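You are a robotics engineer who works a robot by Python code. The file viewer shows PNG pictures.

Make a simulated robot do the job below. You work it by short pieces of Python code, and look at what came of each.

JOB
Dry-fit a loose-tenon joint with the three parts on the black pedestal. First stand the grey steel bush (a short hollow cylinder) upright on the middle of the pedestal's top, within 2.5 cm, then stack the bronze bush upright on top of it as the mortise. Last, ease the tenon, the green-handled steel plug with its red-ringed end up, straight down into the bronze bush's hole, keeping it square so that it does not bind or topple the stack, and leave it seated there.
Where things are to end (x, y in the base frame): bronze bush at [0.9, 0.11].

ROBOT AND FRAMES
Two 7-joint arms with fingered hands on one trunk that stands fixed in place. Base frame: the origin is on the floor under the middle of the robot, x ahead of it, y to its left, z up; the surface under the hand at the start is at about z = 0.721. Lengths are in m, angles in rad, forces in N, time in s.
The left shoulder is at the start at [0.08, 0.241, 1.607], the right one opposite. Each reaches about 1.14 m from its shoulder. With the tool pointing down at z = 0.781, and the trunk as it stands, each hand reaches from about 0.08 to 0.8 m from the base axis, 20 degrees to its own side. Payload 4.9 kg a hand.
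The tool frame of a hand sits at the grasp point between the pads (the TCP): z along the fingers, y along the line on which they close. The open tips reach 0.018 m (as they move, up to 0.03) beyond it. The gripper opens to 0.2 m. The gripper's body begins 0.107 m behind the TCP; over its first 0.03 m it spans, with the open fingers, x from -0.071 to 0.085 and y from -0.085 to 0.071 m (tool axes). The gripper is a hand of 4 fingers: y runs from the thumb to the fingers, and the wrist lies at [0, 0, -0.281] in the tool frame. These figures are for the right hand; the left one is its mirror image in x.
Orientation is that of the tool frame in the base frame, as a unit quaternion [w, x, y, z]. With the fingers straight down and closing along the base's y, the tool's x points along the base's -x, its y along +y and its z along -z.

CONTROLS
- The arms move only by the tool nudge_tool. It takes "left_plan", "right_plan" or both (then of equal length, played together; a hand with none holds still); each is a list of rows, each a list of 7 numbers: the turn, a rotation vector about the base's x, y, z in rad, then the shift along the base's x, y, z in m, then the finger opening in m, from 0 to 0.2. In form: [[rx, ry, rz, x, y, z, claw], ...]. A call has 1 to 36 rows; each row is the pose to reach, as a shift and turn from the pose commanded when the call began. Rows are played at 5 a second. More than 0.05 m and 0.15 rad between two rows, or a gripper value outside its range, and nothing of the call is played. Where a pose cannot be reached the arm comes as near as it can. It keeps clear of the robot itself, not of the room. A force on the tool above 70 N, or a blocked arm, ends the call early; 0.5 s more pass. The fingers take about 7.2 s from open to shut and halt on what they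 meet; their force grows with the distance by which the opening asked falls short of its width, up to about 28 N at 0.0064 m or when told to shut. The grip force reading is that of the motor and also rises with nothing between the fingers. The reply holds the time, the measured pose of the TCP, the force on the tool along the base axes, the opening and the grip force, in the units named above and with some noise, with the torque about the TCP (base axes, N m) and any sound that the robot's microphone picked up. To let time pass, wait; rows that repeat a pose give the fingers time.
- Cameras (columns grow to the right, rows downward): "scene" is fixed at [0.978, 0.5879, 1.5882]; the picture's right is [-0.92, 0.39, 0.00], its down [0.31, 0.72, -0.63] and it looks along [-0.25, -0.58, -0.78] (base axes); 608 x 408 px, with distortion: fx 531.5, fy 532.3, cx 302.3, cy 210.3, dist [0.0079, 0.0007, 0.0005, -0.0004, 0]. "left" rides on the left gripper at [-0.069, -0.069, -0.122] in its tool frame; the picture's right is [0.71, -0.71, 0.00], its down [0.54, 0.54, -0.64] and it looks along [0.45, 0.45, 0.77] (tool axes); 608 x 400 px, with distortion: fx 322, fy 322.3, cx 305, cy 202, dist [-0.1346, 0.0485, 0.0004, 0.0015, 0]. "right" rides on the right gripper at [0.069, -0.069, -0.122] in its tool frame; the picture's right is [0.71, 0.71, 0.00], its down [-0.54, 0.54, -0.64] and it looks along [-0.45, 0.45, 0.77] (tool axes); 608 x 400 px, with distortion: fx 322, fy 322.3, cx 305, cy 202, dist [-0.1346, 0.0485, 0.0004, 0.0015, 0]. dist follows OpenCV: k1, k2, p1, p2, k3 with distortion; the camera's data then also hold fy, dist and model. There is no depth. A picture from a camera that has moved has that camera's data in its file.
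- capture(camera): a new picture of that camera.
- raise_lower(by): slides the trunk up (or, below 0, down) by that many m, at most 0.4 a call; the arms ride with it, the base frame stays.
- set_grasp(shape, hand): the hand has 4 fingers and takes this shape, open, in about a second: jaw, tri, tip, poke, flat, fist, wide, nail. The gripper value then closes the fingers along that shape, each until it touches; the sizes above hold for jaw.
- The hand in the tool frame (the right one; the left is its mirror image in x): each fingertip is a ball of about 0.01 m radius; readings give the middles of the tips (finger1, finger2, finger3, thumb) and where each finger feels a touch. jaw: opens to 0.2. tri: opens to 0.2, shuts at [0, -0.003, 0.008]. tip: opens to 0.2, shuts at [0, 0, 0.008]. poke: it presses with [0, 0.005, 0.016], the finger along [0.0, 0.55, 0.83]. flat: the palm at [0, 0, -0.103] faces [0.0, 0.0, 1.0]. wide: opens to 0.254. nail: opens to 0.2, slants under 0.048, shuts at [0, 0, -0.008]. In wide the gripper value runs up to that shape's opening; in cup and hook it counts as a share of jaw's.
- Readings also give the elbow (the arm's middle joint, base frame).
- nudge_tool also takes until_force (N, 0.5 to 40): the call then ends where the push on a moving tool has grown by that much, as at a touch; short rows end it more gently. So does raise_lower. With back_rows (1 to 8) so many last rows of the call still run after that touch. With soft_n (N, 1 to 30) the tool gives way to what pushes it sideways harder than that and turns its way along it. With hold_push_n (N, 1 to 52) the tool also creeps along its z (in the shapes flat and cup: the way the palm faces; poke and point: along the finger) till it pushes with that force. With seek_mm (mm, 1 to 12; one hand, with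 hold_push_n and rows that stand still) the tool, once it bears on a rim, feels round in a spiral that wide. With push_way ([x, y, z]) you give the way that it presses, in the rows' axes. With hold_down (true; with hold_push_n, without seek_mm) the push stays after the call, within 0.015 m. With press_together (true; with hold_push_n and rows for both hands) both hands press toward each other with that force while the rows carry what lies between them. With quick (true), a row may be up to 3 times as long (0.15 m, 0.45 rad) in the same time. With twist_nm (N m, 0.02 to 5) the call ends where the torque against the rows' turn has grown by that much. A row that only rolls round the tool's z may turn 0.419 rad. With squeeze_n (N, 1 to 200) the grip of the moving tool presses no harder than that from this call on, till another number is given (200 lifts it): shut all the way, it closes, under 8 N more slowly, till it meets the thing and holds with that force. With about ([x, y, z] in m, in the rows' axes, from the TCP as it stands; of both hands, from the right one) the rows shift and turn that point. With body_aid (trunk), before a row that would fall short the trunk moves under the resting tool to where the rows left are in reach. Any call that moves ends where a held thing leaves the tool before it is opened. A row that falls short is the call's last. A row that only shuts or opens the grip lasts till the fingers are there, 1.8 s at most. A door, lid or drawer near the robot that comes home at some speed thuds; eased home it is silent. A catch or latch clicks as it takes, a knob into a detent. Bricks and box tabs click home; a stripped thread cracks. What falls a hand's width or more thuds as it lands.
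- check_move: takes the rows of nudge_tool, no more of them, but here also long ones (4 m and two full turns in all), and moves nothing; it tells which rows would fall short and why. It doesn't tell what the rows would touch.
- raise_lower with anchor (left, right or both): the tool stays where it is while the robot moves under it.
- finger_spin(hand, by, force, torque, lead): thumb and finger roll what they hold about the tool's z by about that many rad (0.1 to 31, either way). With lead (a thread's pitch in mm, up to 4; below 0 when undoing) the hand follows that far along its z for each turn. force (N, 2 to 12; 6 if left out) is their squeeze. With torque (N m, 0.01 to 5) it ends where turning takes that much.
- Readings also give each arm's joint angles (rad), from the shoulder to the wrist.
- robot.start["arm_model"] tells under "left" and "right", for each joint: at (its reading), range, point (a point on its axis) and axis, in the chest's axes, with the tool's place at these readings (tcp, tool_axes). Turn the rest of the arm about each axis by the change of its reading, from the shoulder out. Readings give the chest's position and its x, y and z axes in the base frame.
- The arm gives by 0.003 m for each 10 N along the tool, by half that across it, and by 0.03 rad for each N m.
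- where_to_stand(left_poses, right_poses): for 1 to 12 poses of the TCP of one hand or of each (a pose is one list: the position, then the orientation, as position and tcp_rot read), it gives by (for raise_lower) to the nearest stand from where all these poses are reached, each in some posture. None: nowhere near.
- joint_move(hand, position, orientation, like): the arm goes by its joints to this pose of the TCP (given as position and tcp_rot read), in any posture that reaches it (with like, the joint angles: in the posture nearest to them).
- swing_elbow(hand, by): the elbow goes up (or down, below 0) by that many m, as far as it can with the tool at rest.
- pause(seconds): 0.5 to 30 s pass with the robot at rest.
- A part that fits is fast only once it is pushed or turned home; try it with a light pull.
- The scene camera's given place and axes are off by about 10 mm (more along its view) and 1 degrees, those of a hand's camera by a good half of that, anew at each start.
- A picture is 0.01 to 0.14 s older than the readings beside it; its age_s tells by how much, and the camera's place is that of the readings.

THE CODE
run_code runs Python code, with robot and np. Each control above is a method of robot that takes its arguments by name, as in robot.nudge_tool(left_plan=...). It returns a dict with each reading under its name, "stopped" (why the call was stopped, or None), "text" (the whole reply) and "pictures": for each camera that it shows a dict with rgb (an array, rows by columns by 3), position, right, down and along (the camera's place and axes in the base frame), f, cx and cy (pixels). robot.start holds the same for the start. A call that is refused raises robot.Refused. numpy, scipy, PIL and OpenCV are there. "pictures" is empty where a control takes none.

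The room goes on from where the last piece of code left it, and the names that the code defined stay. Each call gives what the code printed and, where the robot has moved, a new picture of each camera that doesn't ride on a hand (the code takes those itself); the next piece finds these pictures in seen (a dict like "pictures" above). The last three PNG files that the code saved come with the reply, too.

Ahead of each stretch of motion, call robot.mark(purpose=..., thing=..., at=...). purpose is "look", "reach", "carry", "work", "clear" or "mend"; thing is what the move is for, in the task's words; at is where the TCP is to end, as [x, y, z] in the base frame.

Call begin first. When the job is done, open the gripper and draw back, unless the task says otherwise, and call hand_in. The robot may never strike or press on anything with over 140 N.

Request:
begin()

```text
The code runs in /workdir/runs/start0.
t: 0.0
left_position: [0.6058, 0.3871, 1.0362]
left_tcp_rot: [-0.001, 0.0, 1.0, 0.001]
left_contact_force: [-0.5, 0.2, 0.1]
left_moment: [-0.01, 0.02, -0.01]
left_width: 0.1997
left_grip_force: 0.1
left_shape: jaw
left_fingertips: [[-0.1103, -0.0001, 0.0086], [0.0002, 0.1107, 0.0077], [0.1102, -0.0004, 0.0076], [-0.0006, -0.1095, 0.0079]]
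left_joint angles: [0.169, 0.251, 0.124, 1.752, -0.033, -1.998, 1.269]
left_elbow: [0.2279, 0.2688, 1.1851]
right_position: [0.5626, -0.1686, 0.9946]
right_tcp_rot: [-0.001, 0.0, 1.0, 0.0]
right_contact_force: [-0.1, 0.6, -1.0]
right_moment: [0.01, -0.02, 0.01]
right_width: 0.1997
right_grip_force: 0.1
right_shape: jaw
right_fingertips: [[0.1092, -0.0003, 0.0081], [0.0005, 0.1092, 0.0078], [-0.109, 0.0001, 0.0084], [0.0005, -0.1099, 0.0081]]
right_joint angles: [0.0, 0.096, -0.159, 1.848, 0.016, -1.941, -1.407]
right_elbow: [0.1642, -0.2331, 1.169]
trunk travel left (down, up): [-0.625, 0.215]
chest position: [0.0066, 0.0018, 1.6061]
chest axes: [[1.0, 0.0004, -0.0034], [-0.0004, 1.0, -0.0006], [0.0034, 0.0006, 1.0]]
at 0 s; pictures: scene
```

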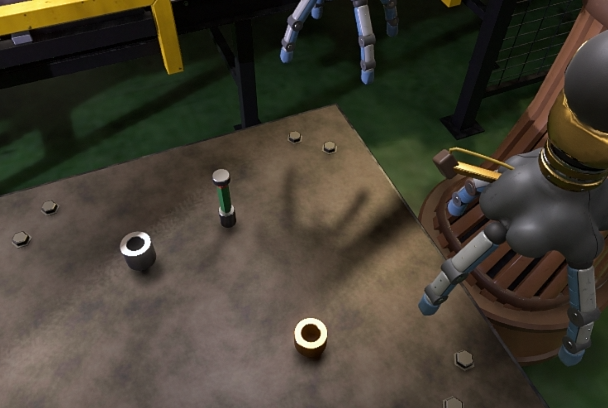

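```python
from PIL import Image
import cv2, json
print({k:(v if k not in('pictures','arm_model') else '...') for k,v in robot.start.items()})
print(robot.start['arm_model'])
P={}
for c in ['scene','left','right']:
    r=robot.capture(camera=c)
    p=r['pictures'][c]; P[c]=p
    print(c,{k:v for k,v in p.items() if k!='rgb'})
    Image.fromarray(p['rgb']).resize((p['rgb'].shape[1]*2,p['rgb'].shape[0]*2),Image.LANCZOS).save(c+'.png')
```

```text
{'stopped': None, 'text': 't: 0.0\nleft_position: [0.6058, 0.3871, 1.0362]\nleft_tcp_rot: [-0.001, 0.0, 1.0, 0.001]\nleft_contact_force: [-0.5, 0.2, 0.1]\nleft_moment: [-0.01, 0.02, -0.01]\nleft_width: 0.1997\nleft_grip_force: 0.1\nleft_shape: jaw\nleft_fingertips: [[-0.1103, -0.0001, 0.0086], [0.0002, 0.1107, 0.0077], [0.1102, -0.0004, 0.0076], [-0.0006, -0.1095, 0.0079]]\nleft_joint angles: [0.169, 0.251, 0.124, 1.752, -0.033, -1.998, 1.269]\nleft_elbow: [0.2279, 0.2688, 1.1851]\nright_position: [0.5626, -0.1686, 0.9946]\nright_tcp_rot: [-0.001, 0.0, 1.0, 0.0]\nright_contact_force: [-0.1, 0.6, -1.0]\nright_moment: [0.01, -0.02, 0.01]\nright_width: 0.1997\nright_grip_force: 0.1\nright_shape: jaw\nright_fingertips: [[0.1092, -0.0003, 0.0081], [0.0005, 0.1092, 0.0078], [-0.109, 0.0001, 0.0084], [0.0005, -0.1099, 0.0081]]\nright_joint angles: [0.0, 0.096, -0.159, 1.848, 0.016, -1.941, -1.407]\nright_elbow: [0.1642, -0.2331, 1.169]\ntrunk travel left (down, up): [-0.625, 0.215]\nchest position: [0.0066, 0.0018, 1.6061]\nchest axes: [[1.0, 0.0004, -0.0034], [-0.0004, 1.0, -0.0006], [0.0034, 0.0006, 1.0]]', 't': 0.0, 'left_position': [0.6058, 0.3871, 1.0362], 'left_tcp_rot': [-0.001, 0.0, 1.0, 0.001], 'left_contact_force': [-0.5, 0.2, 0.1], 'left_moment': [-0.01, 0.02, -0.01], 'left_width': 0.1997, 'left_grip_force': 0.1, 'left_shape':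 'jaw', 'left_fingertips': [[-0.1103, -0.0001, 0.0086], [0.0002, 0.1107, 0.0077], [0.1102, -0.0004, 0.0076], [-0.0006, -0.1095, 0.0079]], 'left_joint angles': [0.169, 0.251, 0.124, 1.752, -0.033, -1.998, 1.269], 'left_elbow': [0.2279, 0.2688, 1.1851], 'right_position': [0.5626, -0.1686, 0.9946], 'right_tcp_rot': [-0.001, 0.0, 1.0, 0.0], 'right_contact_force': [-0.1, 0.6, -1.0], 'right_moment': [0.01, -0.02, 0.01], 'right_width': 0.1997, 'right_grip_force': 0.1, 'right_shape': 'jaw', 'right_fingertips': [[0.1092, -0.0003, 0.0081], [0.0005, 0.1092, 0.0078], [-0.109, 0.0001, 0.0084], [0.0005, -0.1099, 0.0081]], 'right_joint angles': [0.0, 0.096, -0.159, 1.848, 0.016, -1.941, -1.407], 'right_elbow': [0.1642, -0.2331, 1.169], 'trunk travel left (down, up)': [-0.625, 0.215], 'chest position': [0.0066, 0.0018, 1.6061], 'chest axes': [[1.0, 0.0004, -0.0034], [-0.0004, 1.0, -0.0006], [0.0034, 0.0006, 1.0]], 'pictures': '...', 'arm_model': '...'}
{'left': {'at': [0.1686, 0.2515, 0.12322, 1.75144, -0.03299, -1.9984, 1.26955], 'range': [[-1.8675, 1.8675], [-1.15192, 2.16421], [-2.56563, 2.56563], [0.03491, 2.56563], [-2.86234, 2.86234], [-2.00713, 2.00713], [-3.00197, 3.00197]], 'point': [[0.0741, 0.24, 0.1108], [0.0745, 0.24, 0.0005], [0.1078, 0.2457, -0.1293], [0.224, 0.2707, -0.4219], [0.3554, 0.3102, -0.4039], [0.5986, 0.386, -0.286], [0.599, 0.3861, -0.356]], 'axis': [[-0.0034, -0.0006, 1.0], [0.1679, -0.9858, 0.0], [-0.2486, -0.0423, 0.9677], [0.2839, -0.9584, 0.031], [-0.8663, -0.2702, -0.42], [0.2972, -0.9548, 0.0012], [-0.006, -0.0006, 1.0]], 'slides': [False, False, False, False, False, False, False], 'tcp': [0.6003, 0.3862, -0.5667], 'tool_axes': [[-1.0, -0.0005, -0.006], [-0.0005, 1.0, 0.0006], [0.006, 0.0006, -1.0]]}, 'right': {'at': [-0.0007, 0.09634, -0.1583, 1.84761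, 0.01588, -1.94028, -1.40708], 'range': [[-1.8675, 1.8675], [-1.15192, 2.16421], [-2.56563, 2.56563], [0.03491, 2.56563], [-2.86234, 2.86234], [-2.00713, 2.00713], [-3.00197, 3.00197]], 'point': [[0.0741, -0.2419, 0.1106], [0.0745, -0.2418, 0.0003], [0.0878, -0.2418, -0.1332], [0.1597, -0.235, -0.4406], [0.2961, -0.2131, -0.4307], [0.5537, -0.1704, -0.3277], [0.5541, -0.1704, -0.3977]], 'axis': [[0.0034, 0.0006, -1.0], [0.0007, -1.0, -0.0006], [0.0997, 0.0006, -0.995], [0.1575, -0.9874, 0.0152], [0.9178, 0.152, 0.3667], [0.1632, -0.9866, 0.0004], [0.0059, 0.0006, -1.0]], 'slides': [False, False, False, False, False, False, False], 'tcp': [0.5554, -0.1703, -0.6084], 'tool_axes': [[-1.0, -0.0003, -0.0059], [-0.0003, 1.0, 0.0006], [0.0059, 0.0006, -1.0]]}}
scene {'position': array([0.978 , 0.5879, 1.5882]), 'right': array([-0.9199,  0.3922,  0.    ]), 'down': array([ 0.3059,  0.7174, -0.6259]), 'along': array([-0.2455, -0.5757, -0.7799]), 'f': 531.5, 'cx': 302.3, 'cy': 210.3, 'fy': 532.3, 'dist': array([ 0.0079,  0.0007,  0.0005, -0.0004,  0.    ]), 'model': 'radial', 'age_s': 0.031}
left {'position': array([0.6767, 0.3195, 1.156 ]), 'right': array([-0.7074, -0.7068,  0.0014]), 'down': array([-0.5412,  0.5427,  0.6423]), 'along': array([-0.4547,  0.4536, -0.7664]), 'f': 322.0, 'cx': 305.0, 'cy': 202.0, 'fy': 322.3, 'dist': array([-0.1346,  0.0485,  0.0004,  0.0015,  0.    ]), 'model': 'radial', 'age_s': 0.025}
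right {'position': array([ 0.4923, -0.2384,  1.1159]), 'right': array([-7.076e-01,  7.066e-01, -1.000e-04]), 'down': array([0.5408, 0.5417, 0.6435]), 'along': array([ 0.4548,  0.4553, -0.7655]), 'f': 322.0, 'cx': 305.0, 'cy': 202.0, 'fy': 322.3, 'dist': array([-0.1346,  0.0485,  0.0004,  0.0015,  0.    ]), 'model': 'radial', 'age_s': 0.04}
at 0 s; pictures: scene.png, left.png, right.png
```

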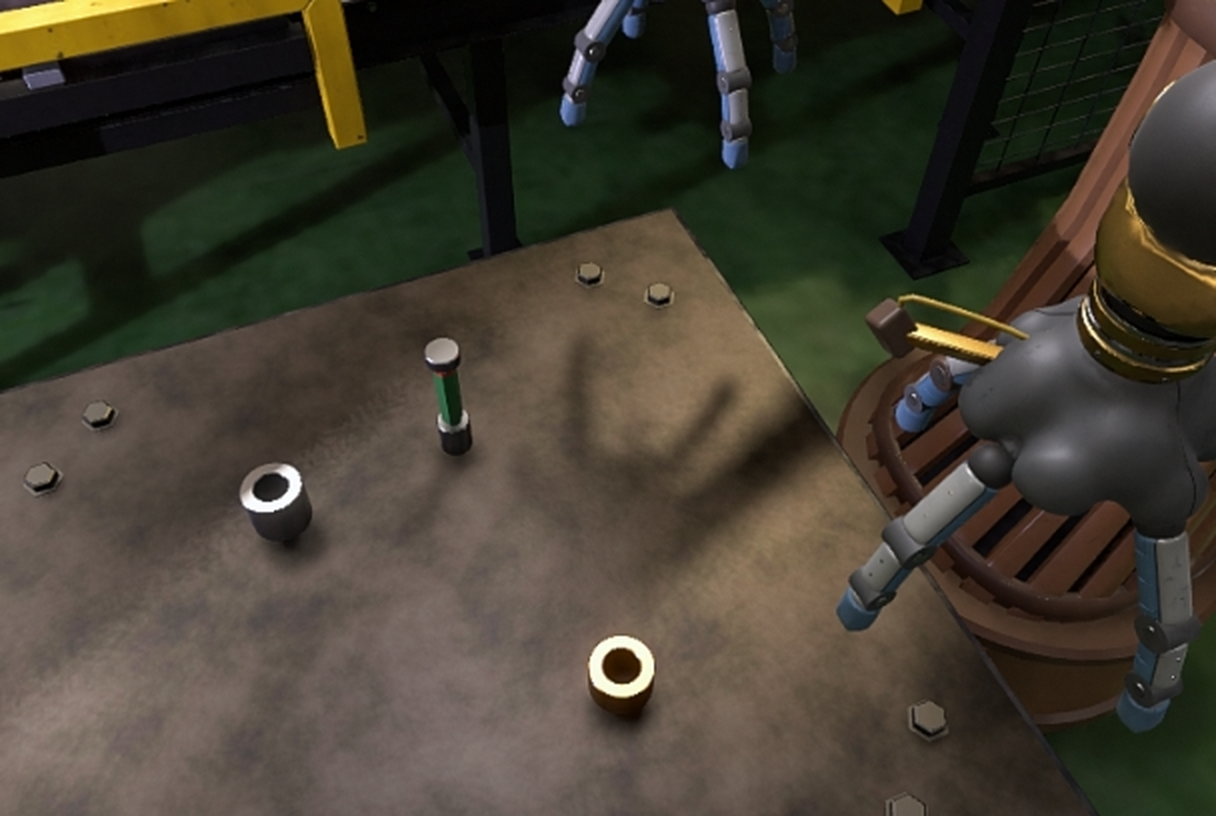

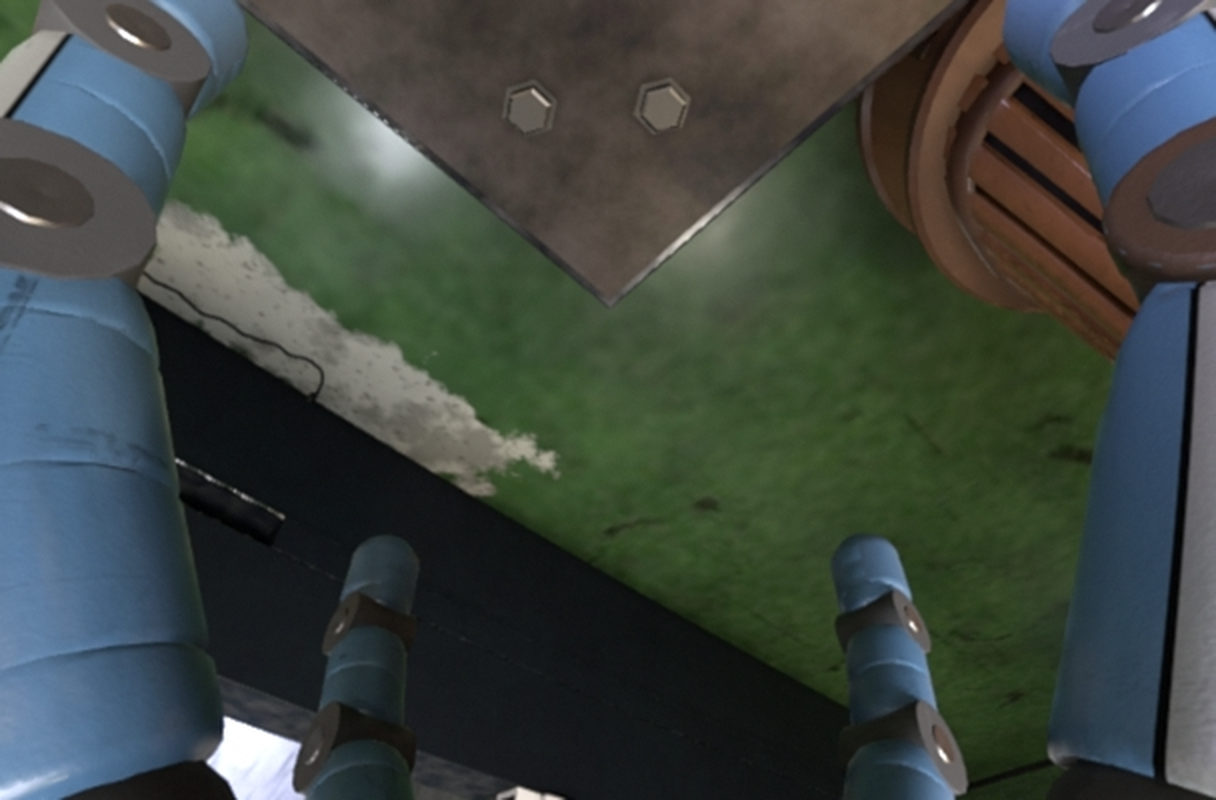

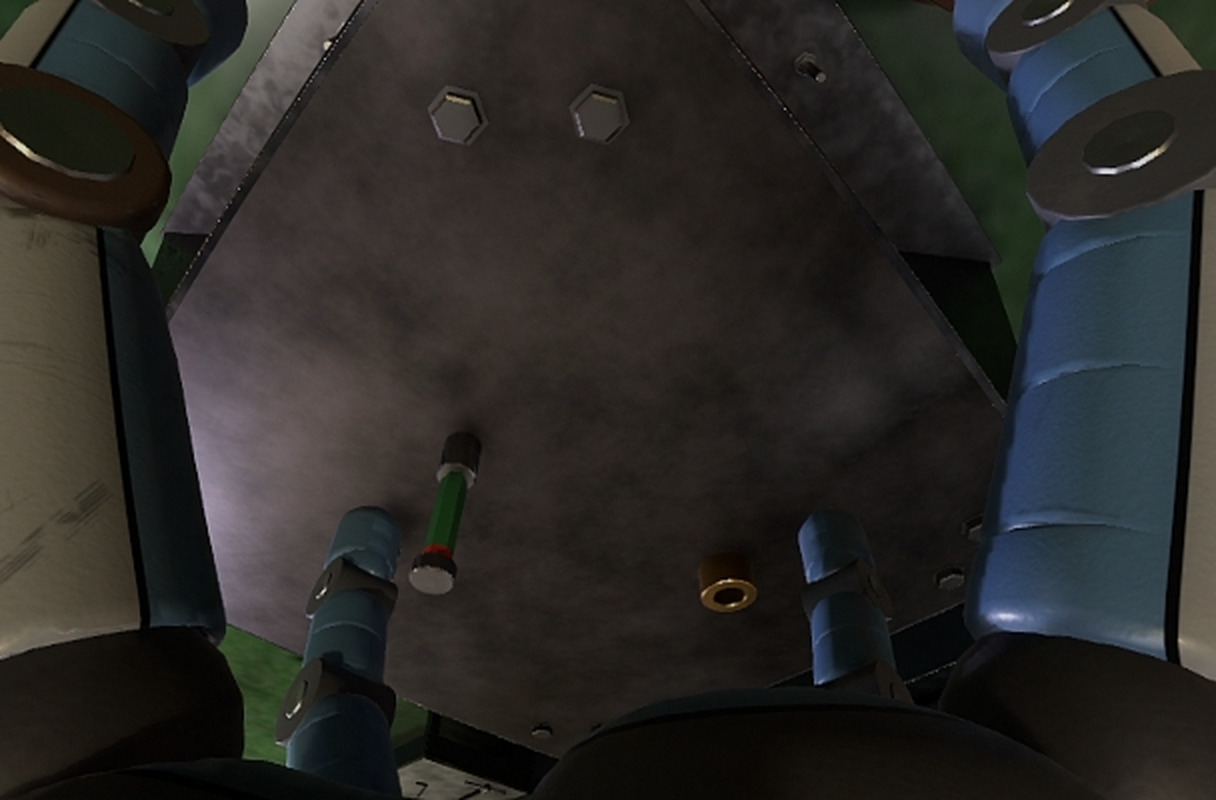

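```python
def KD(p): return np.array([[p['f'],0,p['cx']],[0,p['fy'],p['cy']],[0,0,1.]]),np.array(p['dist'],float)
def Rc(p):
    M=np.array([p['right'],p['down'],p['along']],float)
    u,s,vt=np.linalg.svd(M); return u@vt
def ray(p,uv):
    K,D=KD(p)
    n=cv2.undistortPointsIter(np.array([[uv]],float),K,D,None,None,(3,100,1e-10))[0,0]
    d=Rc(p).T@np.array([n[0],n[1],1]); return np.array(p['position'],float),d/np.linalg.norm(d)
def onz(p,uv,z):
    o,d=ray(p,uv); return o+d*(z-o[2])/d[2]
def proj(p,X):
    K,D=KD(p); X=np.atleast_2d(np.array(X,float))
    Xc=(X-p['position'])@Rc(p).T
    return cv2.projectPoints(Xc,np.zeros(3),np.zeros(3),K,D)[0][:,0]
def tri(obs):
    A=np.zeros((3,3));b=np.zeros(3)
    rs=[ray(p,uv) for p,uv in obs]
    for o,d in rs:
        M=np.eye(3)-np.outer(d,d);A+=M;b+=M@o
    X=np.linalg.solve(A,b)
    return X,[np.linalg.norm(np.cross(X-o,d)) for o,d in rs]
def crop(p,c,h,s=10,gain=1.0,gam=1.0):
    im=p['rgb']; x0=int(c[0]-h);y0=int(c[1]-h)
    a=np.array(Image.fromarray(im).crop((x0,y0,x0+2*h,y0+2*h)).resize((2*h*s,2*h*s),Image.BICUBIC)).astype(float)
    a=np.ascontiguousarray(np.clip(255*(a*gain/255)**gam,0,255).astype(np.uint8))
    for u in range((x0//10+1)*10,x0+2*h,10):
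        X=int((u-x0+.5)*s); cv2.line(a,(X,0),(X,8),(255,255,0),1); cv2.putText(a,str(u),(X-12,20),0,0.35,(255,255,0),1)
    for v in range((y0//10+1)*10,y0+2*h,10):
        Y=int((v-y0+.5)*s); cv2.line(a,(0,Y),(8,Y),(255,255,0),1); cv2.putText(a,str(v),(10,Y+4),0,0.35,(255,255,0),1)
    return a
S=P['scene'];Rr=P['right'];L=P['left']
Image.fromarray(np.hstack([crop(S,(138,250),35,7,gam=.7),crop(S,(224,198),35,7,gam=.7),crop(S,(310,338),35,7,gam=.7)])).save('a.png')
Image.fromarray(np.hstack([crop(Rr,(223,256),50,7,gam=.55),crop(Rr,(363,290),50,7,gam=.55)])).save('b.png')
print('corner R', onz(S,(336.5,104),.721), 'corner L', onz(L,(305,152.5),.721))
for uv in [(294.5,137),(329,147),(49.5,207),(21,239),(463.5,359.5),(453,404)]: print(uv,onz(S,uv,.725))
for uv in [(229,58),(299.5,57),(474.5,288),(270.5,365)]: print('R',uv,onz(Rr,uv,.725))
for uv in [(264,54),(331,53)]: print('L',uv,onz(L,uv,.725))
print('plug top',tri([(S,(221,175.5)),(Rr,(215.5,289.5))]))
print('bronze top',tri([(S,(310.5,333)),(Rr,(364,297))]))
print(onz(S,(141,258),.721),onz(S,(228,220),.721),onz(S,(311,343),.721))
```

```text
corner R [ 0.4936606  -0.33073736  0.721     ] corner L [0.49005807 0.50548119 0.721     ]
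(294.5, 137) [ 0.63690683 -0.25858466  0.725     ]
(329, 147) [ 0.57656024 -0.19684364  0.725     ]
(49.5, 207) [ 1.18832149 -0.26461321  0.725     ]
(21, 239) [ 1.24998843 -0.20181969  0.725     ]
(463.5, 359.5) [0.58161438 0.35636091 0.725     ]
(453, 404) [0.63961024 0.41289785 0.725     ]
R (229, 58) [ 0.63117463 -0.22679129  0.725     ]
R (299.5, 57) [ 0.57220641 -0.16775358  0.725     ]
R (474.5, 288) [0.63688359 0.42427316 0.725     ]
R (270.5, 365) [1.23757071 0.36399684 0.725     ]
L (264, 54) [0.63435679 0.43604901 0.725     ]
L (331, 53) [0.57394455 0.37443228 0.725     ]
plug top (array([ 0.84984453, -0.06880059,  0.86525501]), [np.float64(0.010683288657558482), np.float64(0.01068328865755859)])
bronze top (array([0.8021658 , 0.22767496, 0.7569772 ]), [np.float64(0.006642392789243604), np.float64(0.006642392789243794)])
[ 1.0409585  -0.06613934  0.721     ] [ 0.85594472 -0.08880609  0.721     ] [0.80714902 0.22592294 0.721     ]
at 0 s; pictures: a.png, b.png
```

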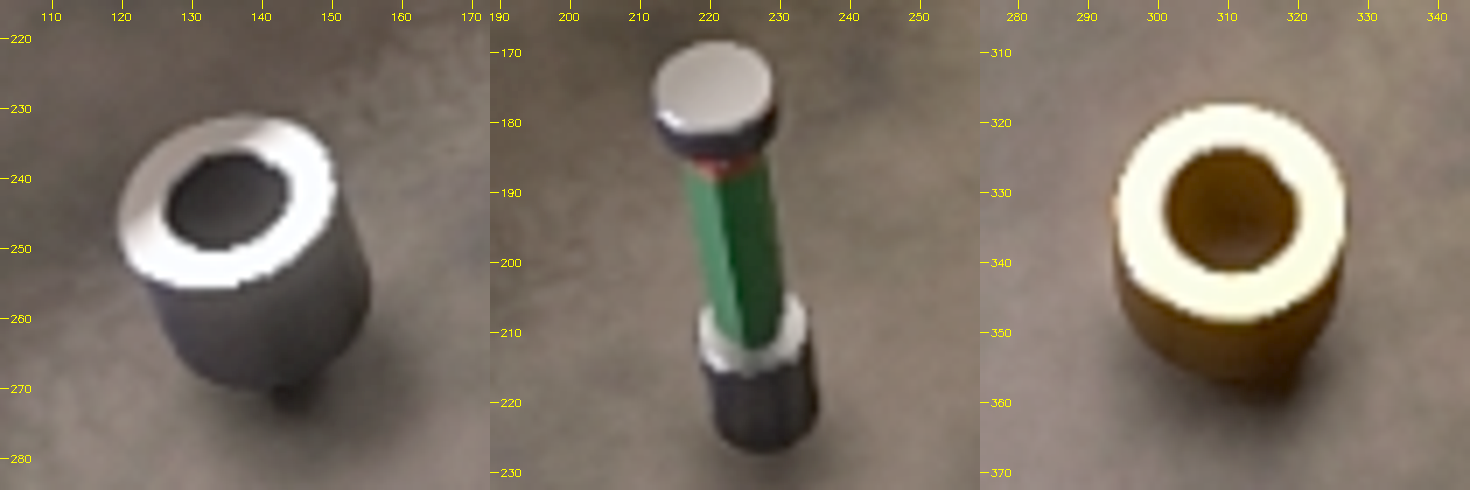

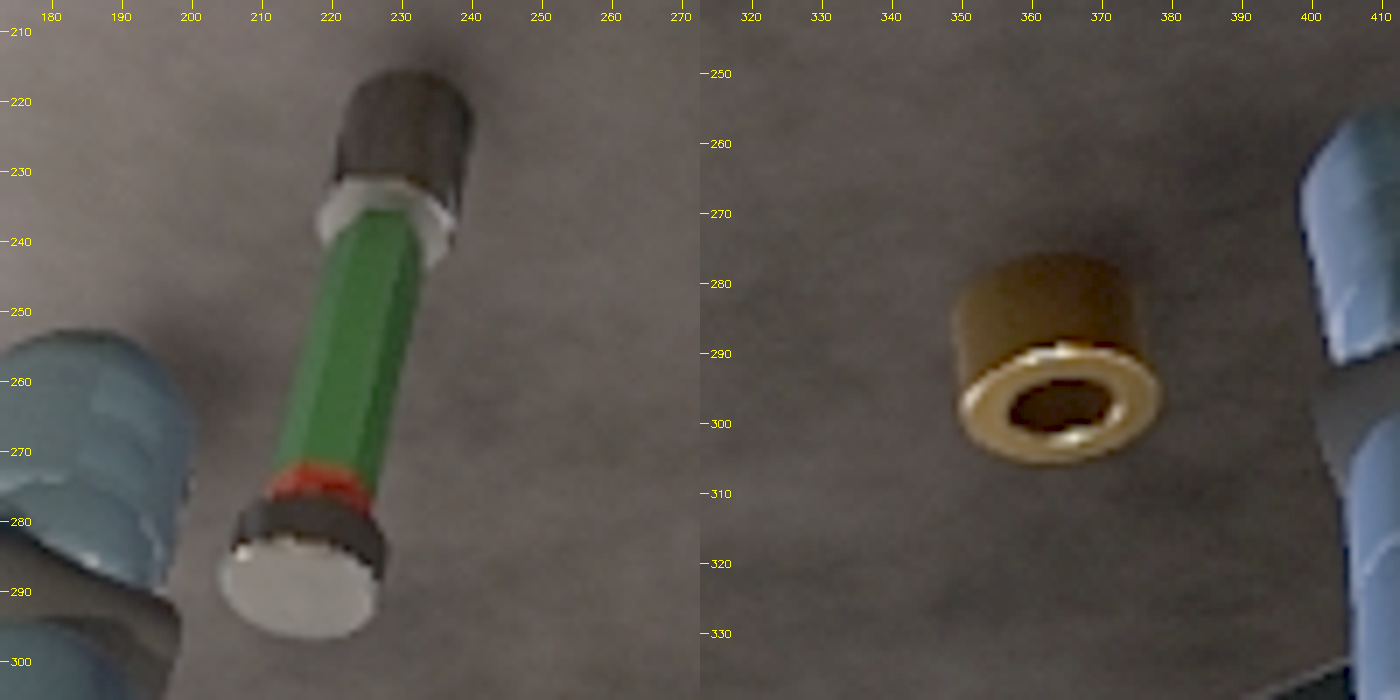

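```python
def avgcap(c,n=6):
    ps=[robot.capture(camera=c) for i in range(n)]
    q=[r['pictures'][c] for r in ps]
    p=dict(q[-1])
    p['rgb']=np.mean([x['rgb'] for x in q],0).round().astype(np.uint8)
    for k in ['position','right','down','along']: p[k]=np.mean([x[k] for x in q],0)
    p['sd']=np.std([x['position'] for x in q],0)
    return p,ps
S,ps=avgcap('scene');Rr,ps=avgcap('right');L,ps2=avgcap('left')
print(ps[0].keys(), ps[0]['text'], Rr['sd'],Rr['position'])
Image.fromarray(np.vstack([np.hstack([crop(S,c,15,10,gam=.7) for c in [(294,137),(329,147),(49,207),(21,239),(463,359)]]),
 np.hstack([crop(S,c,15,10,gam=.7) for c in [(453,398),(336,106),(286,54),(367,75),(392,28)]]),
 np.hstack([crop(S,c,15,10,gam=.7) for c in [(317,15),(428,305),(571,354),(456,207),(540,400)]])])).save('a.png')
Image.fromarray(np.vstack([np.hstack([crop(Rr,c,20,7,gam=.55) for c in [(229,58),(299,57),(474,288),(486,263),(280,365)]]),
 np.hstack([crop(L,c,20,7,gam=.7) for c in [(264,54),(331,53),(305,148),(192,284),(433,284)]])])).save('b.png')
Image.fromarray((255*(Rr['rgb']/255.)**.5).astype(np.uint8)).resize((1520,1000),Image.BICUBIC).save('c.png')
```

```text
dict_keys(['stopped', 'text', 'taken', 'pictures']) taken [0.00000000e+00 2.77555756e-17 0.00000000e+00] [ 0.4923 -0.2384  1.1159]
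at 0 s; pictures: a.png, b.png, c.png
```

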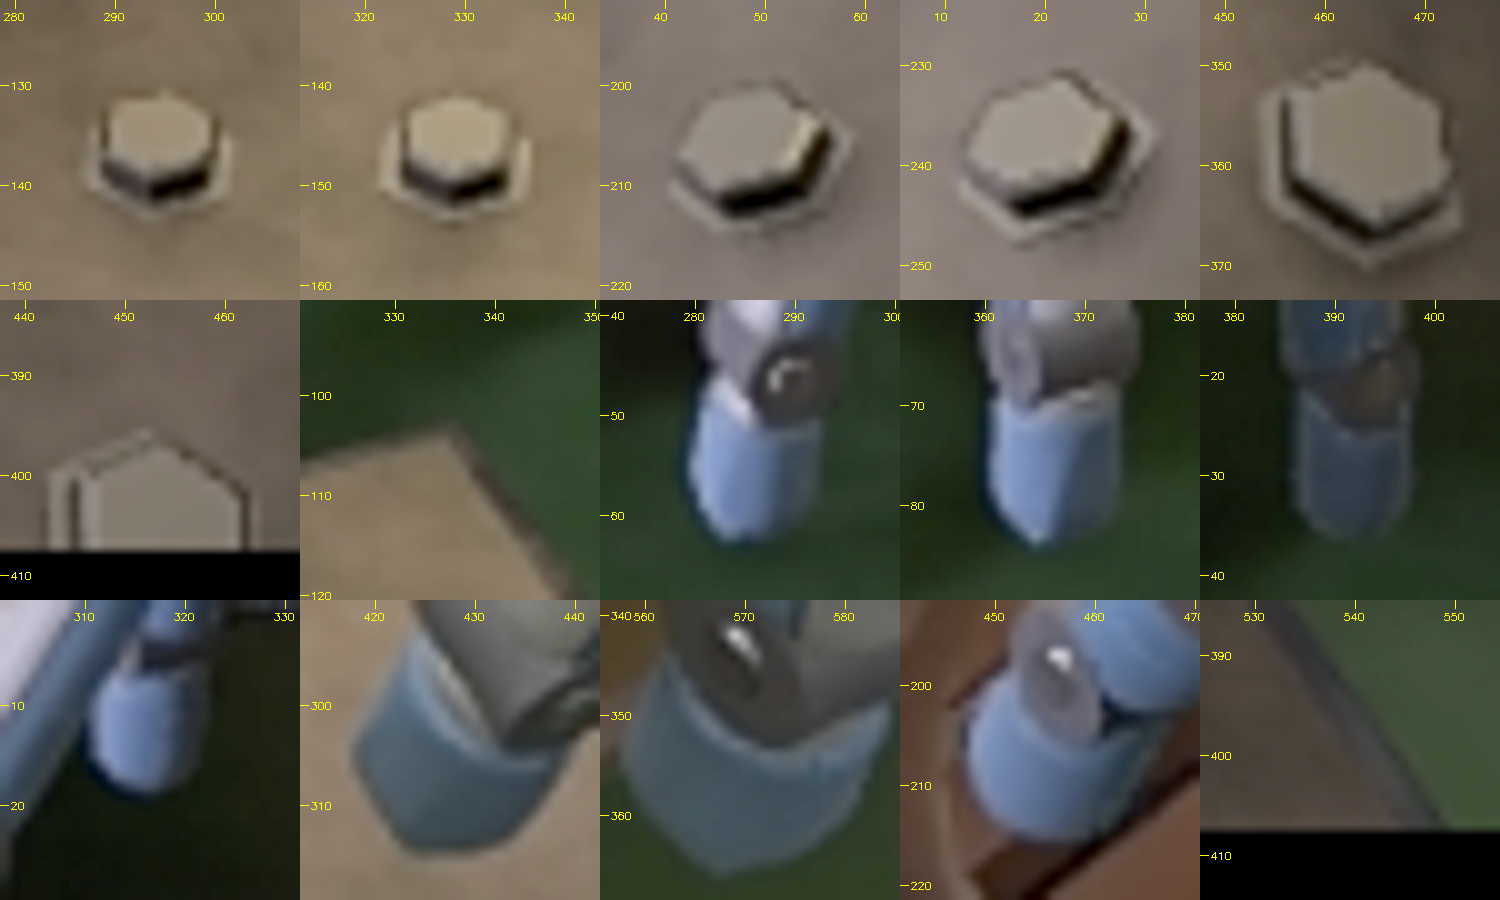

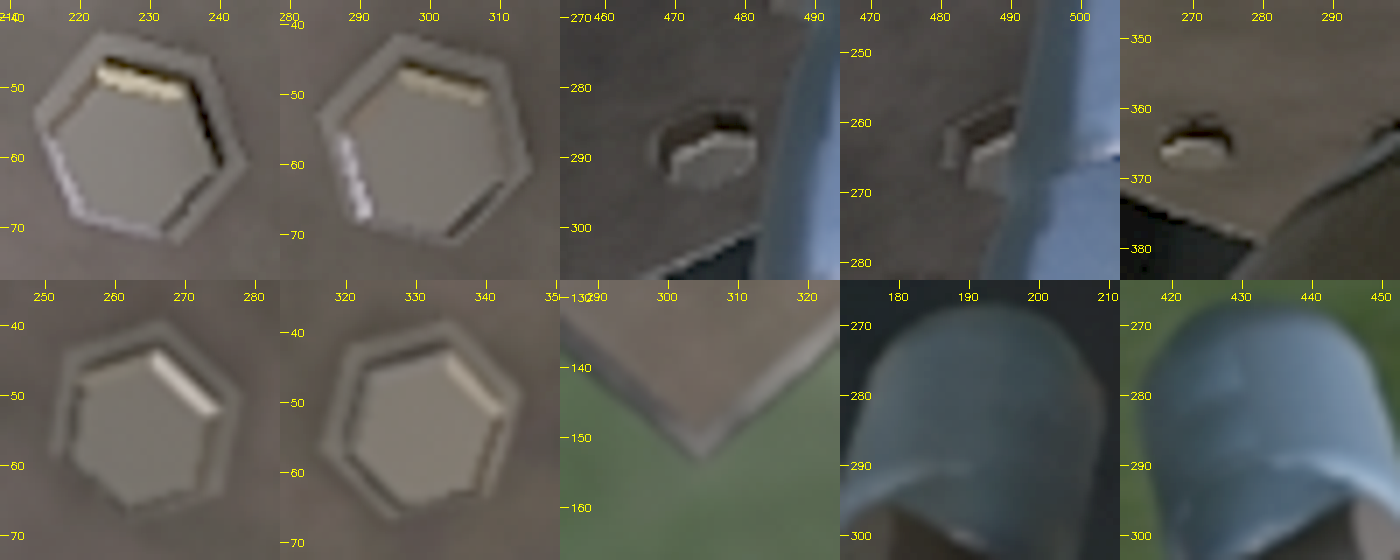

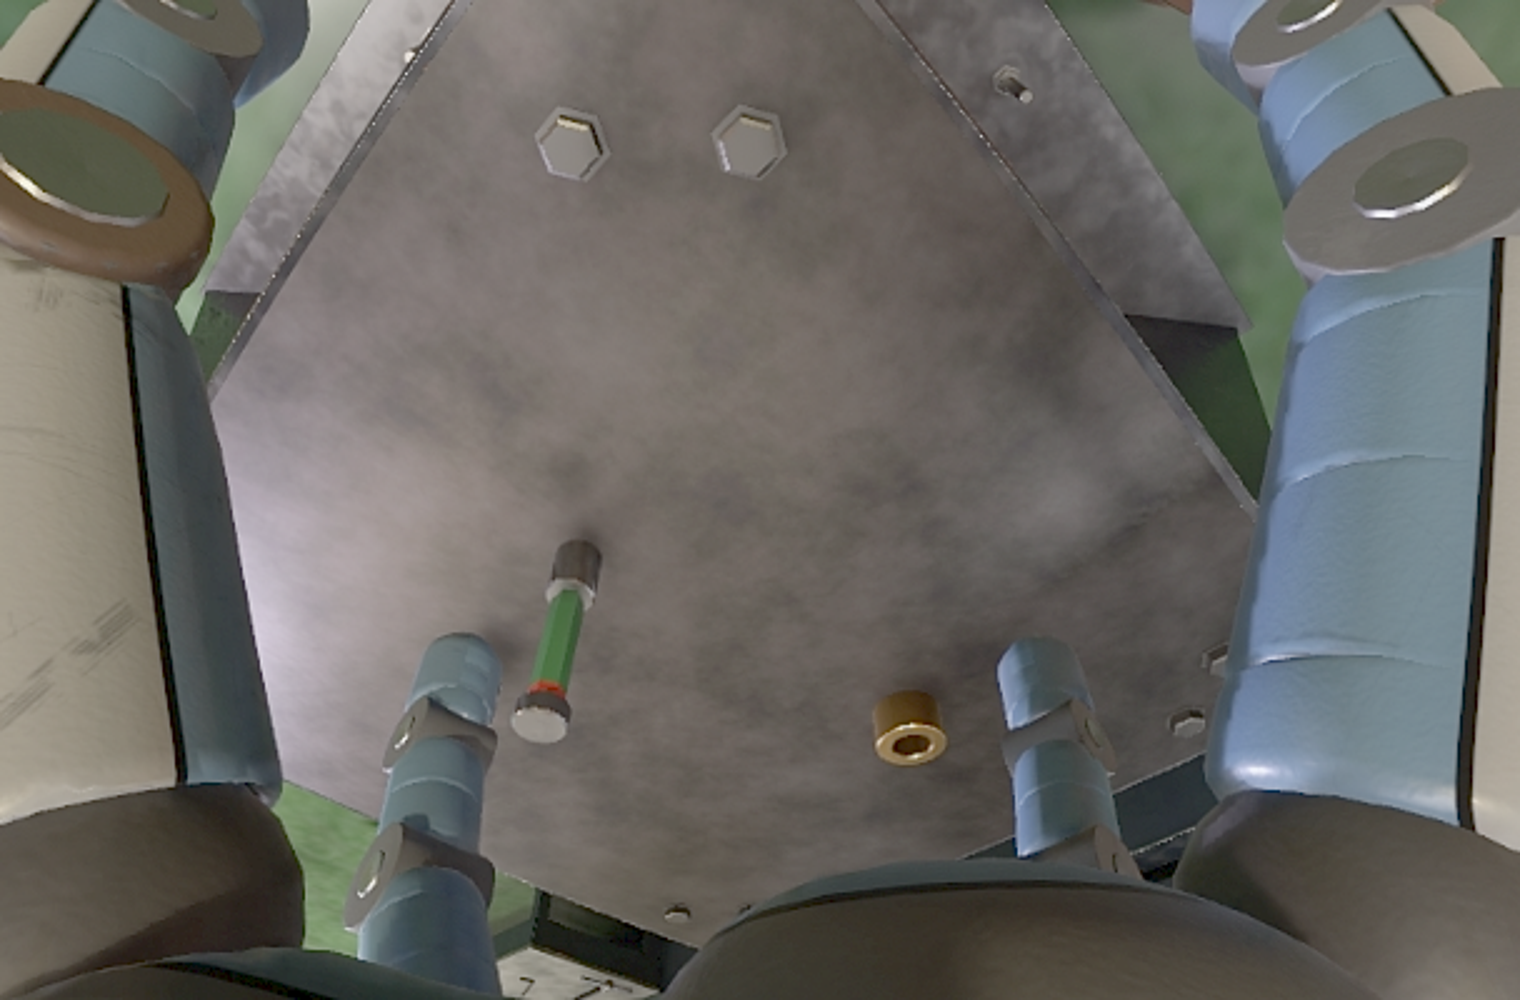

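```python
from scipy.spatial.transform import Rotation as Ro
from scipy.optimize import least_squares
np.set_printoptions(precision=4,suppress=True,linewidth=160)
def q2R(q): return Ro.from_quat([q[1],q[2],q[3],q[0]]).as_matrix()
def R2q(R):
    q=Ro.from_matrix(R).as_quat(); return [float(q[3]),float(q[0]),float(q[1]),float(q[2])]
def corr(p,e):
    # e in camera axes: shift(3), rot(3)
    R=Rc(p); q=dict(p); q['position']=np.array(p['position'])+R.T@e[:3]
    R2=Ro.from_rotvec(e[3:]).as_matrix()@R
    q['right'],q['down'],q['along']=R2; return q
st=robot.start
def tipsW(r,h): return np.array(r[h+'_position'])+np.array(r[h+'_fingertips'])@q2R(r[h+'_tcp_rot']).T
tr=tipsW(st,'right');tl=tipsW(st,'left')
print(proj(S,tr),proj(S,tl),proj(L,tl),proj(Rr,tr))
def bolts(g):
    cx,cy,yaw,ax,ay,d,z=g
    B={}
    c,s=np.cos(yaw),np.sin(yaw)
    for sx in(-1,1):
        for sy in(-1,1):
            for k,(u,v) in enumerate([(ax-d,ay),(ax,ay-d)]):
                u*=sx;v*=sy
                B[sx,sy,k]=np.array([cx+c*u-s*v,cy+s*u+c*v,z])
    return B
ob={'S':[((-1,-1,0),(294.2,134.8)),((-1,-1,1),(329,145)),((1,-1,0),(48.3,206.3)),((1,-1,1),(19.8,237.8)),((-1,1,1),(464.6,357.7)),((-1,1,0),(454.2,405.2))],
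    'R':[((-1,-1,0),(227.6,60)),((-1,-1,1),(300,59.3)),((-1,1,0),(475.4,290.3)),((1,1,1),(270.3,366.3))],
    'L':[((-1,1,0),(263.4,55)),((-1,1,1),(331,54.3))]}
def res(x):
    C={'S':corr(S,x[:6]),'R':corr(Rr,x[6:12]),'L':corr(L,x[12:18])}
    B=bolts(x[18:25]); r=[]
    for c in ob:
        for k,uv in ob[c]: r+=list((proj(C[c],B[k])[0]-uv)/.5)
    pl=x[25:28];br=x[28:31]
    r+=list((proj(C['S'],pl)[0]-(220.4,175))/.5)+list((proj(C['R'],pl)[0]-(215.3,289.5))/.5)
    r+=list((proj(C['S'],br)[0]-(310.5,332.7))/.5)+list((proj(C['R'],br)[0]-(364,297.3))/.5)
    r+=list((proj(C['S'],[pl[0],pl[1],.721])[0]-(227.8,221.3))/.8)+list((proj(C['R'],[pl[0],pl[1],.721])[0]-(231,222))/.8)
    r+=list(((proj(C['S'],tr)-[(392,30.5),(367,77),(286,56.5),(316.3,13)])/1.5).ravel())
    r+=list(((proj(C['S'],tl[[0,1,3]])-[(427.5,305.5),(570,354),(456.5,207)])/2).ravel())
    r+=list(x[:3]/[.007,.007,.012])+list(x[3:6]/.012)+list(x[6:9]/.004)+list(x[9:12]/.007)+list(x[12:15]/.004)+list(x[15:18]/.007)
    r+=[(x[24]-.729)/.002,x[20]/.02]
    return np.array(r)
x0=np.r_[np.zeros(18),.9,.11,0,.33,.33,.06,.729,.85,-.06,.865,.8,.23,.757]
s=least_squares(res,x0);x=s.x
print(s.cost,x[:6],x[6:12],x[12:18],x[18:25],x[25:],sep='\n');print(s.fun)
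print(np.sqrt(np.diag(np.linalg.inv(s.jac.T@s.jac))))
E={'scene':x[:6],'right':x[6:12],'left':x[12:18]}
Sc=corr(S,E['scene'])
for h in (.04,.045,.05,.055): print(h,onz(Sc,(135,243.2),.721+h))
print(onz(Sc,(140.3,258.2),.721))
```

```text
[[397.8422  41.8542]
 [374.7785  88.921 ]
 [294.2517  69.3996]
 [323.5268  25.0943]] [[441.9904 319.7384]
 [584.7571 368.462 ]
 [592.048  256.6891]
 [467.9282 221.0996]] [[103.9352  23.0133]
 [192.0529 281.7955]
 [425.2001 280.9441]
 [516.9613  23.3436]] [[507.6386  26.4307]
 [419.5364 278.7134]
 [190.7937 277.6801]
 [101.0881  25.1048]]
8.443035587228193
[ 0.0093  0.0092  0.0008  0.012  -0.0069  0.0049]
[ 0.0002  0.0037 -0.      0.0015 -0.0087  0.004 ]
[-0.0024  0.0002  0.0027  0.0018  0.0037 -0.0007]
[ 0.9056  0.1085 -0.0019  0.3311  0.331   0.0604  0.7294]
[ 0.8496 -0.053   0.8582  0.8004  0.2483  0.7527]
[ 0.219   0.0553  0.5644 -0.0324 -0.0405 -0.3116 -0.3448  0.4335  0.1379 -0.6025 -0.3953  0.223   0.0319 -0.4308 -0.1449  0.219  -0.5192  0.4118  0.92
 -0.2968  0.4436 -0.3262 -0.543   0.3472  0.0363  0.3868 -0.2024  0.1961 -0.175  -0.0239  0.2078 -0.0423  0.3393 -0.8835  0.1338  0.1918 -0.9638 -0.0046
 -0.2142  0.1697  0.1226  0.5021 -0.0428  0.1399  0.9692  0.1045  0.1048 -0.0047  0.2835  0.7487  1.3339  1.3211  0.0637  1.0008 -0.5744  0.4058  0.044
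  0.9134 -0.0071  0.209  -1.243   0.5758 -0.5953  0.06    0.6775  0.2635  0.5344 -0.1063  0.2216 -0.096 ]
[0.0032 0.0028 0.0032 0.003  0.0033 0.0027 0.0022 0.0023 0.0021 0.0029 0.0033 0.0031 0.0028 0.0028 0.0032 0.0057 0.0058 0.0058 0.0018 0.0019 0.003  0.0012
 0.0011 0.0004 0.0013 0.0017 0.002  0.0013 0.0017 0.0017 0.0016]
0.04 [ 1.0313 -0.0396  0.761 ]
0.045 [ 1.0309 -0.0358  0.766 ]
0.05 [ 1.0305 -0.0319  0.771 ]
0.055 [ 1.0302 -0.028   0.776 ]
[ 1.0323 -0.0323  0.721 ]
at 0 s; pictures: none, as the robot has not moved
```

```python
from scipy.ndimage import map_coordinates, gaussian_filter
def circ(c,r,n=72):
    a=np.linspace(0,2*np.pi,n,endpoint=False); return np.c_[c[0]+r*np.cos(a),c[1]+r*np.sin(a),np.full(n,c[2])]
def over(p,c,h,s,curves,gam=.7):
    a=crop(p,c,h,s,gam=gam); x0=int(c[0]-h);y0=int(c[1]-h)
    for X in curves:
        uv=(proj(p,X)-[x0,y0]+.5)*s-.5
        for u in uv:
            if np.all(np.abs(u)<5000): cv2.circle(a,(int(round(u[0])),int(round(u[1]))),1,(0,255,255),-1)
    return a
def cyl_edges(p,c,r,z0,z1,ri=None,n=48,bottom=True):
    # returns 3D points and outward 3D normals of visible edges
    o=p['position']; a0=np.arctan2(o[1]-c[1],o[0]-c[0]); D=np.hypot(o[0]-c[0],o[1]-c[1]); al=np.arccos(min(1,r/D))
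    pts=[];tan=[]
    def ring(a,rr,z):
        pts.extend(np.c_[c[0]+rr*np.cos(a),c[1]+rr*np.sin(a),np.full(len(a),z)]);tan.extend(np.c_[-np.sin(a),np.cos(a),0*a])
    ring(a0+np.linspace(0,2*np.pi,n,endpoint=False),r,z1)
    if ri: ring(a0+np.linspace(0,2*np.pi,n//2,endpoint=False),ri,z1)
    if bottom: ring(a0+np.linspace(-al,al,n//2)*.9,r,z0)
    for sg in(-1,1):
        for t in np.linspace(.2,.8,5):
            pts.append([c[0]+r*np.cos(a0+sg*al),c[1]+r*np.sin(a0+sg*al),z0+t*(z1-z0)]);tan.append([0,0,1])
    return np.array(pts),np.array(tan)
def snap(p,pts,tan,w=2.5):
    im=(p['rgb']/255.)
    uv=proj(p,pts);t=proj(p,pts+1e-4*tan)-uv;t/=np.linalg.norm(t,axis=1)[:,None];n=np.c_[t[:,1],-t[:,0]]
    ss=np.arange(-w-.5,w+.51,.1)
    q=uv[:,None]+ss[None,:,None]*n[:,None]
    v=np.stack([map_coordinates(im[...,k],[q[...,1],q[...,0]],order=3,mode='nearest') for k in range(3)],-1)
    g=np.linalg.norm(v[:,10:]-v[:,:-10],axis=2); s2=ss[5:-5]
    k=np.argmax(g*np.exp(-(s2/w)**2/2),1)
    return uv+s2[k][:,None]*n,n,g[np.arange(len(k)),k]
def fitcyl(ps,x0,z0=.721,it=5,w=2.5,fix=()):
    x=np.array(x0,float)
    for i in range(it):
        ms=[snap(p,*cyl_edges(p,x[:2],x[2],z0,z0+x[3],x[4]),w=w if i<2 else 1.5) for p in ps]
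        def f(y):
            return np.concatenate([((proj(p,cyl_edges(p,y[:2],y[2],z0,z0+y[3],y[4])[0])-m)*n).sum(1)*np.clip(g/.04,0,1) for p,(m,n,g) in zip(ps,ms)]+[[(y[k]-x0[k])*1e5 for k in fix]])
        s=least_squares(f,x,loss='soft_l1',f_scale=.4,x_scale=.001);x=s.x
    return x,np.std(s.fun)
Rcx=corr(Rr,E['right'])
g,e=fitcyl([Sc],[1.0305,-.032,.028,.05,.016]);print(g,e)
b,e=fitcyl([Sc,Rcx],[.8004,.2483,.028,.033,.016]);print(b,e)
print(fitcyl([Sc],b),fitcyl([Rcx],b))
def bushc(x,z0=.721): return [circ([x[0],x[1],z0],x[2]),circ([x[0],x[1],z0+x[3]],x[2]),circ([x[0],x[1],z0+x[3]],x[4])]
pl=[.8496,-.053]
plc=[circ([*pl,z],.0148,36) for z in(.721,.754,.847,.858)]
Image.fromarray(np.hstack([over(Sc,(138,250),35,7,bushc(g)),over(Sc,(224,198),35,7,plc),over(Sc,(310,338),35,7,bushc(b))])).save('a.png')
Image.fromarray(np.hstack([over(Rcx,(223,256),50,7,plc,.55),over(Rcx,(363,290),50,7,bushc(b),.55)])).save('b.png')
Rdown=np.diag([-1.,1,-1])
def Rz(a): return Ro.from_rotvec([0,0,a]).as_matrix()
def Ry(a): return Ro.from_rotvec([0,a,0]).as_matrix()
def Rtilt(az,tilt,roll): return Rz(az)@Ry(-tilt)@Rz(roll)@Rdown
az=np.arctan2(g[1]+.24,g[0]-.081);print(np.degrees(az),np.hypot(g[1]+.24,g[0]-.081))
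for t in (0,15,20,22,24,26,28,30,35):
    for ro in (-45,45):
        R=Rtilt(az,np.radians(t),np.radians(ro)); p=np.array([g[0],g[1],.75])-R[:,2]*.008
        r=robot.where_to_stand(right_poses=[[*map(float,p),*R2q(R)]]);print(t,ro,r['text'])
print(robot.where_to_stand(left_poses=[[.9,.11,.8,0,0,1,0],[.9,.11,.96,0,0,1,0],[.85,-.053,.84,0,0,1,0],[.8,.248,.745,0,0,1,0]])['text'])
```

```text
[ 1.0308 -0.0322  0.0275  0.0497  0.0161] 0.2690902782558255
[0.8007 0.2482 0.0279 0.0322 0.0161] 0.42043140232618276
(array([0.8014, 0.25  , 0.0272, 0.0364, 0.0163]), np.float64(0.3381699706459523)) (array([0.7998, 0.2467, 0.0282, 0.0333, 0.0155]), np.float64(0.347098401482449))
12.342018304932779 0.9722246889561235
0 -45 by: None
0 45 by: None
15 -45 by: None
15 45 by: None
20 -45 by: None
20 45 by: None
22 -45 by: None
22 45 by: None
24 -45 by: None
24 45 by: None
26 -45 by: None
26 45 by: None
28 -45 by: None
28 45 by: None
30 -45 by: None
30 45 by: None
35 -45 by: -0.6
35 45 by: -0.6
by: None
at 0 s; pictures: scene, a.png, b.png
```

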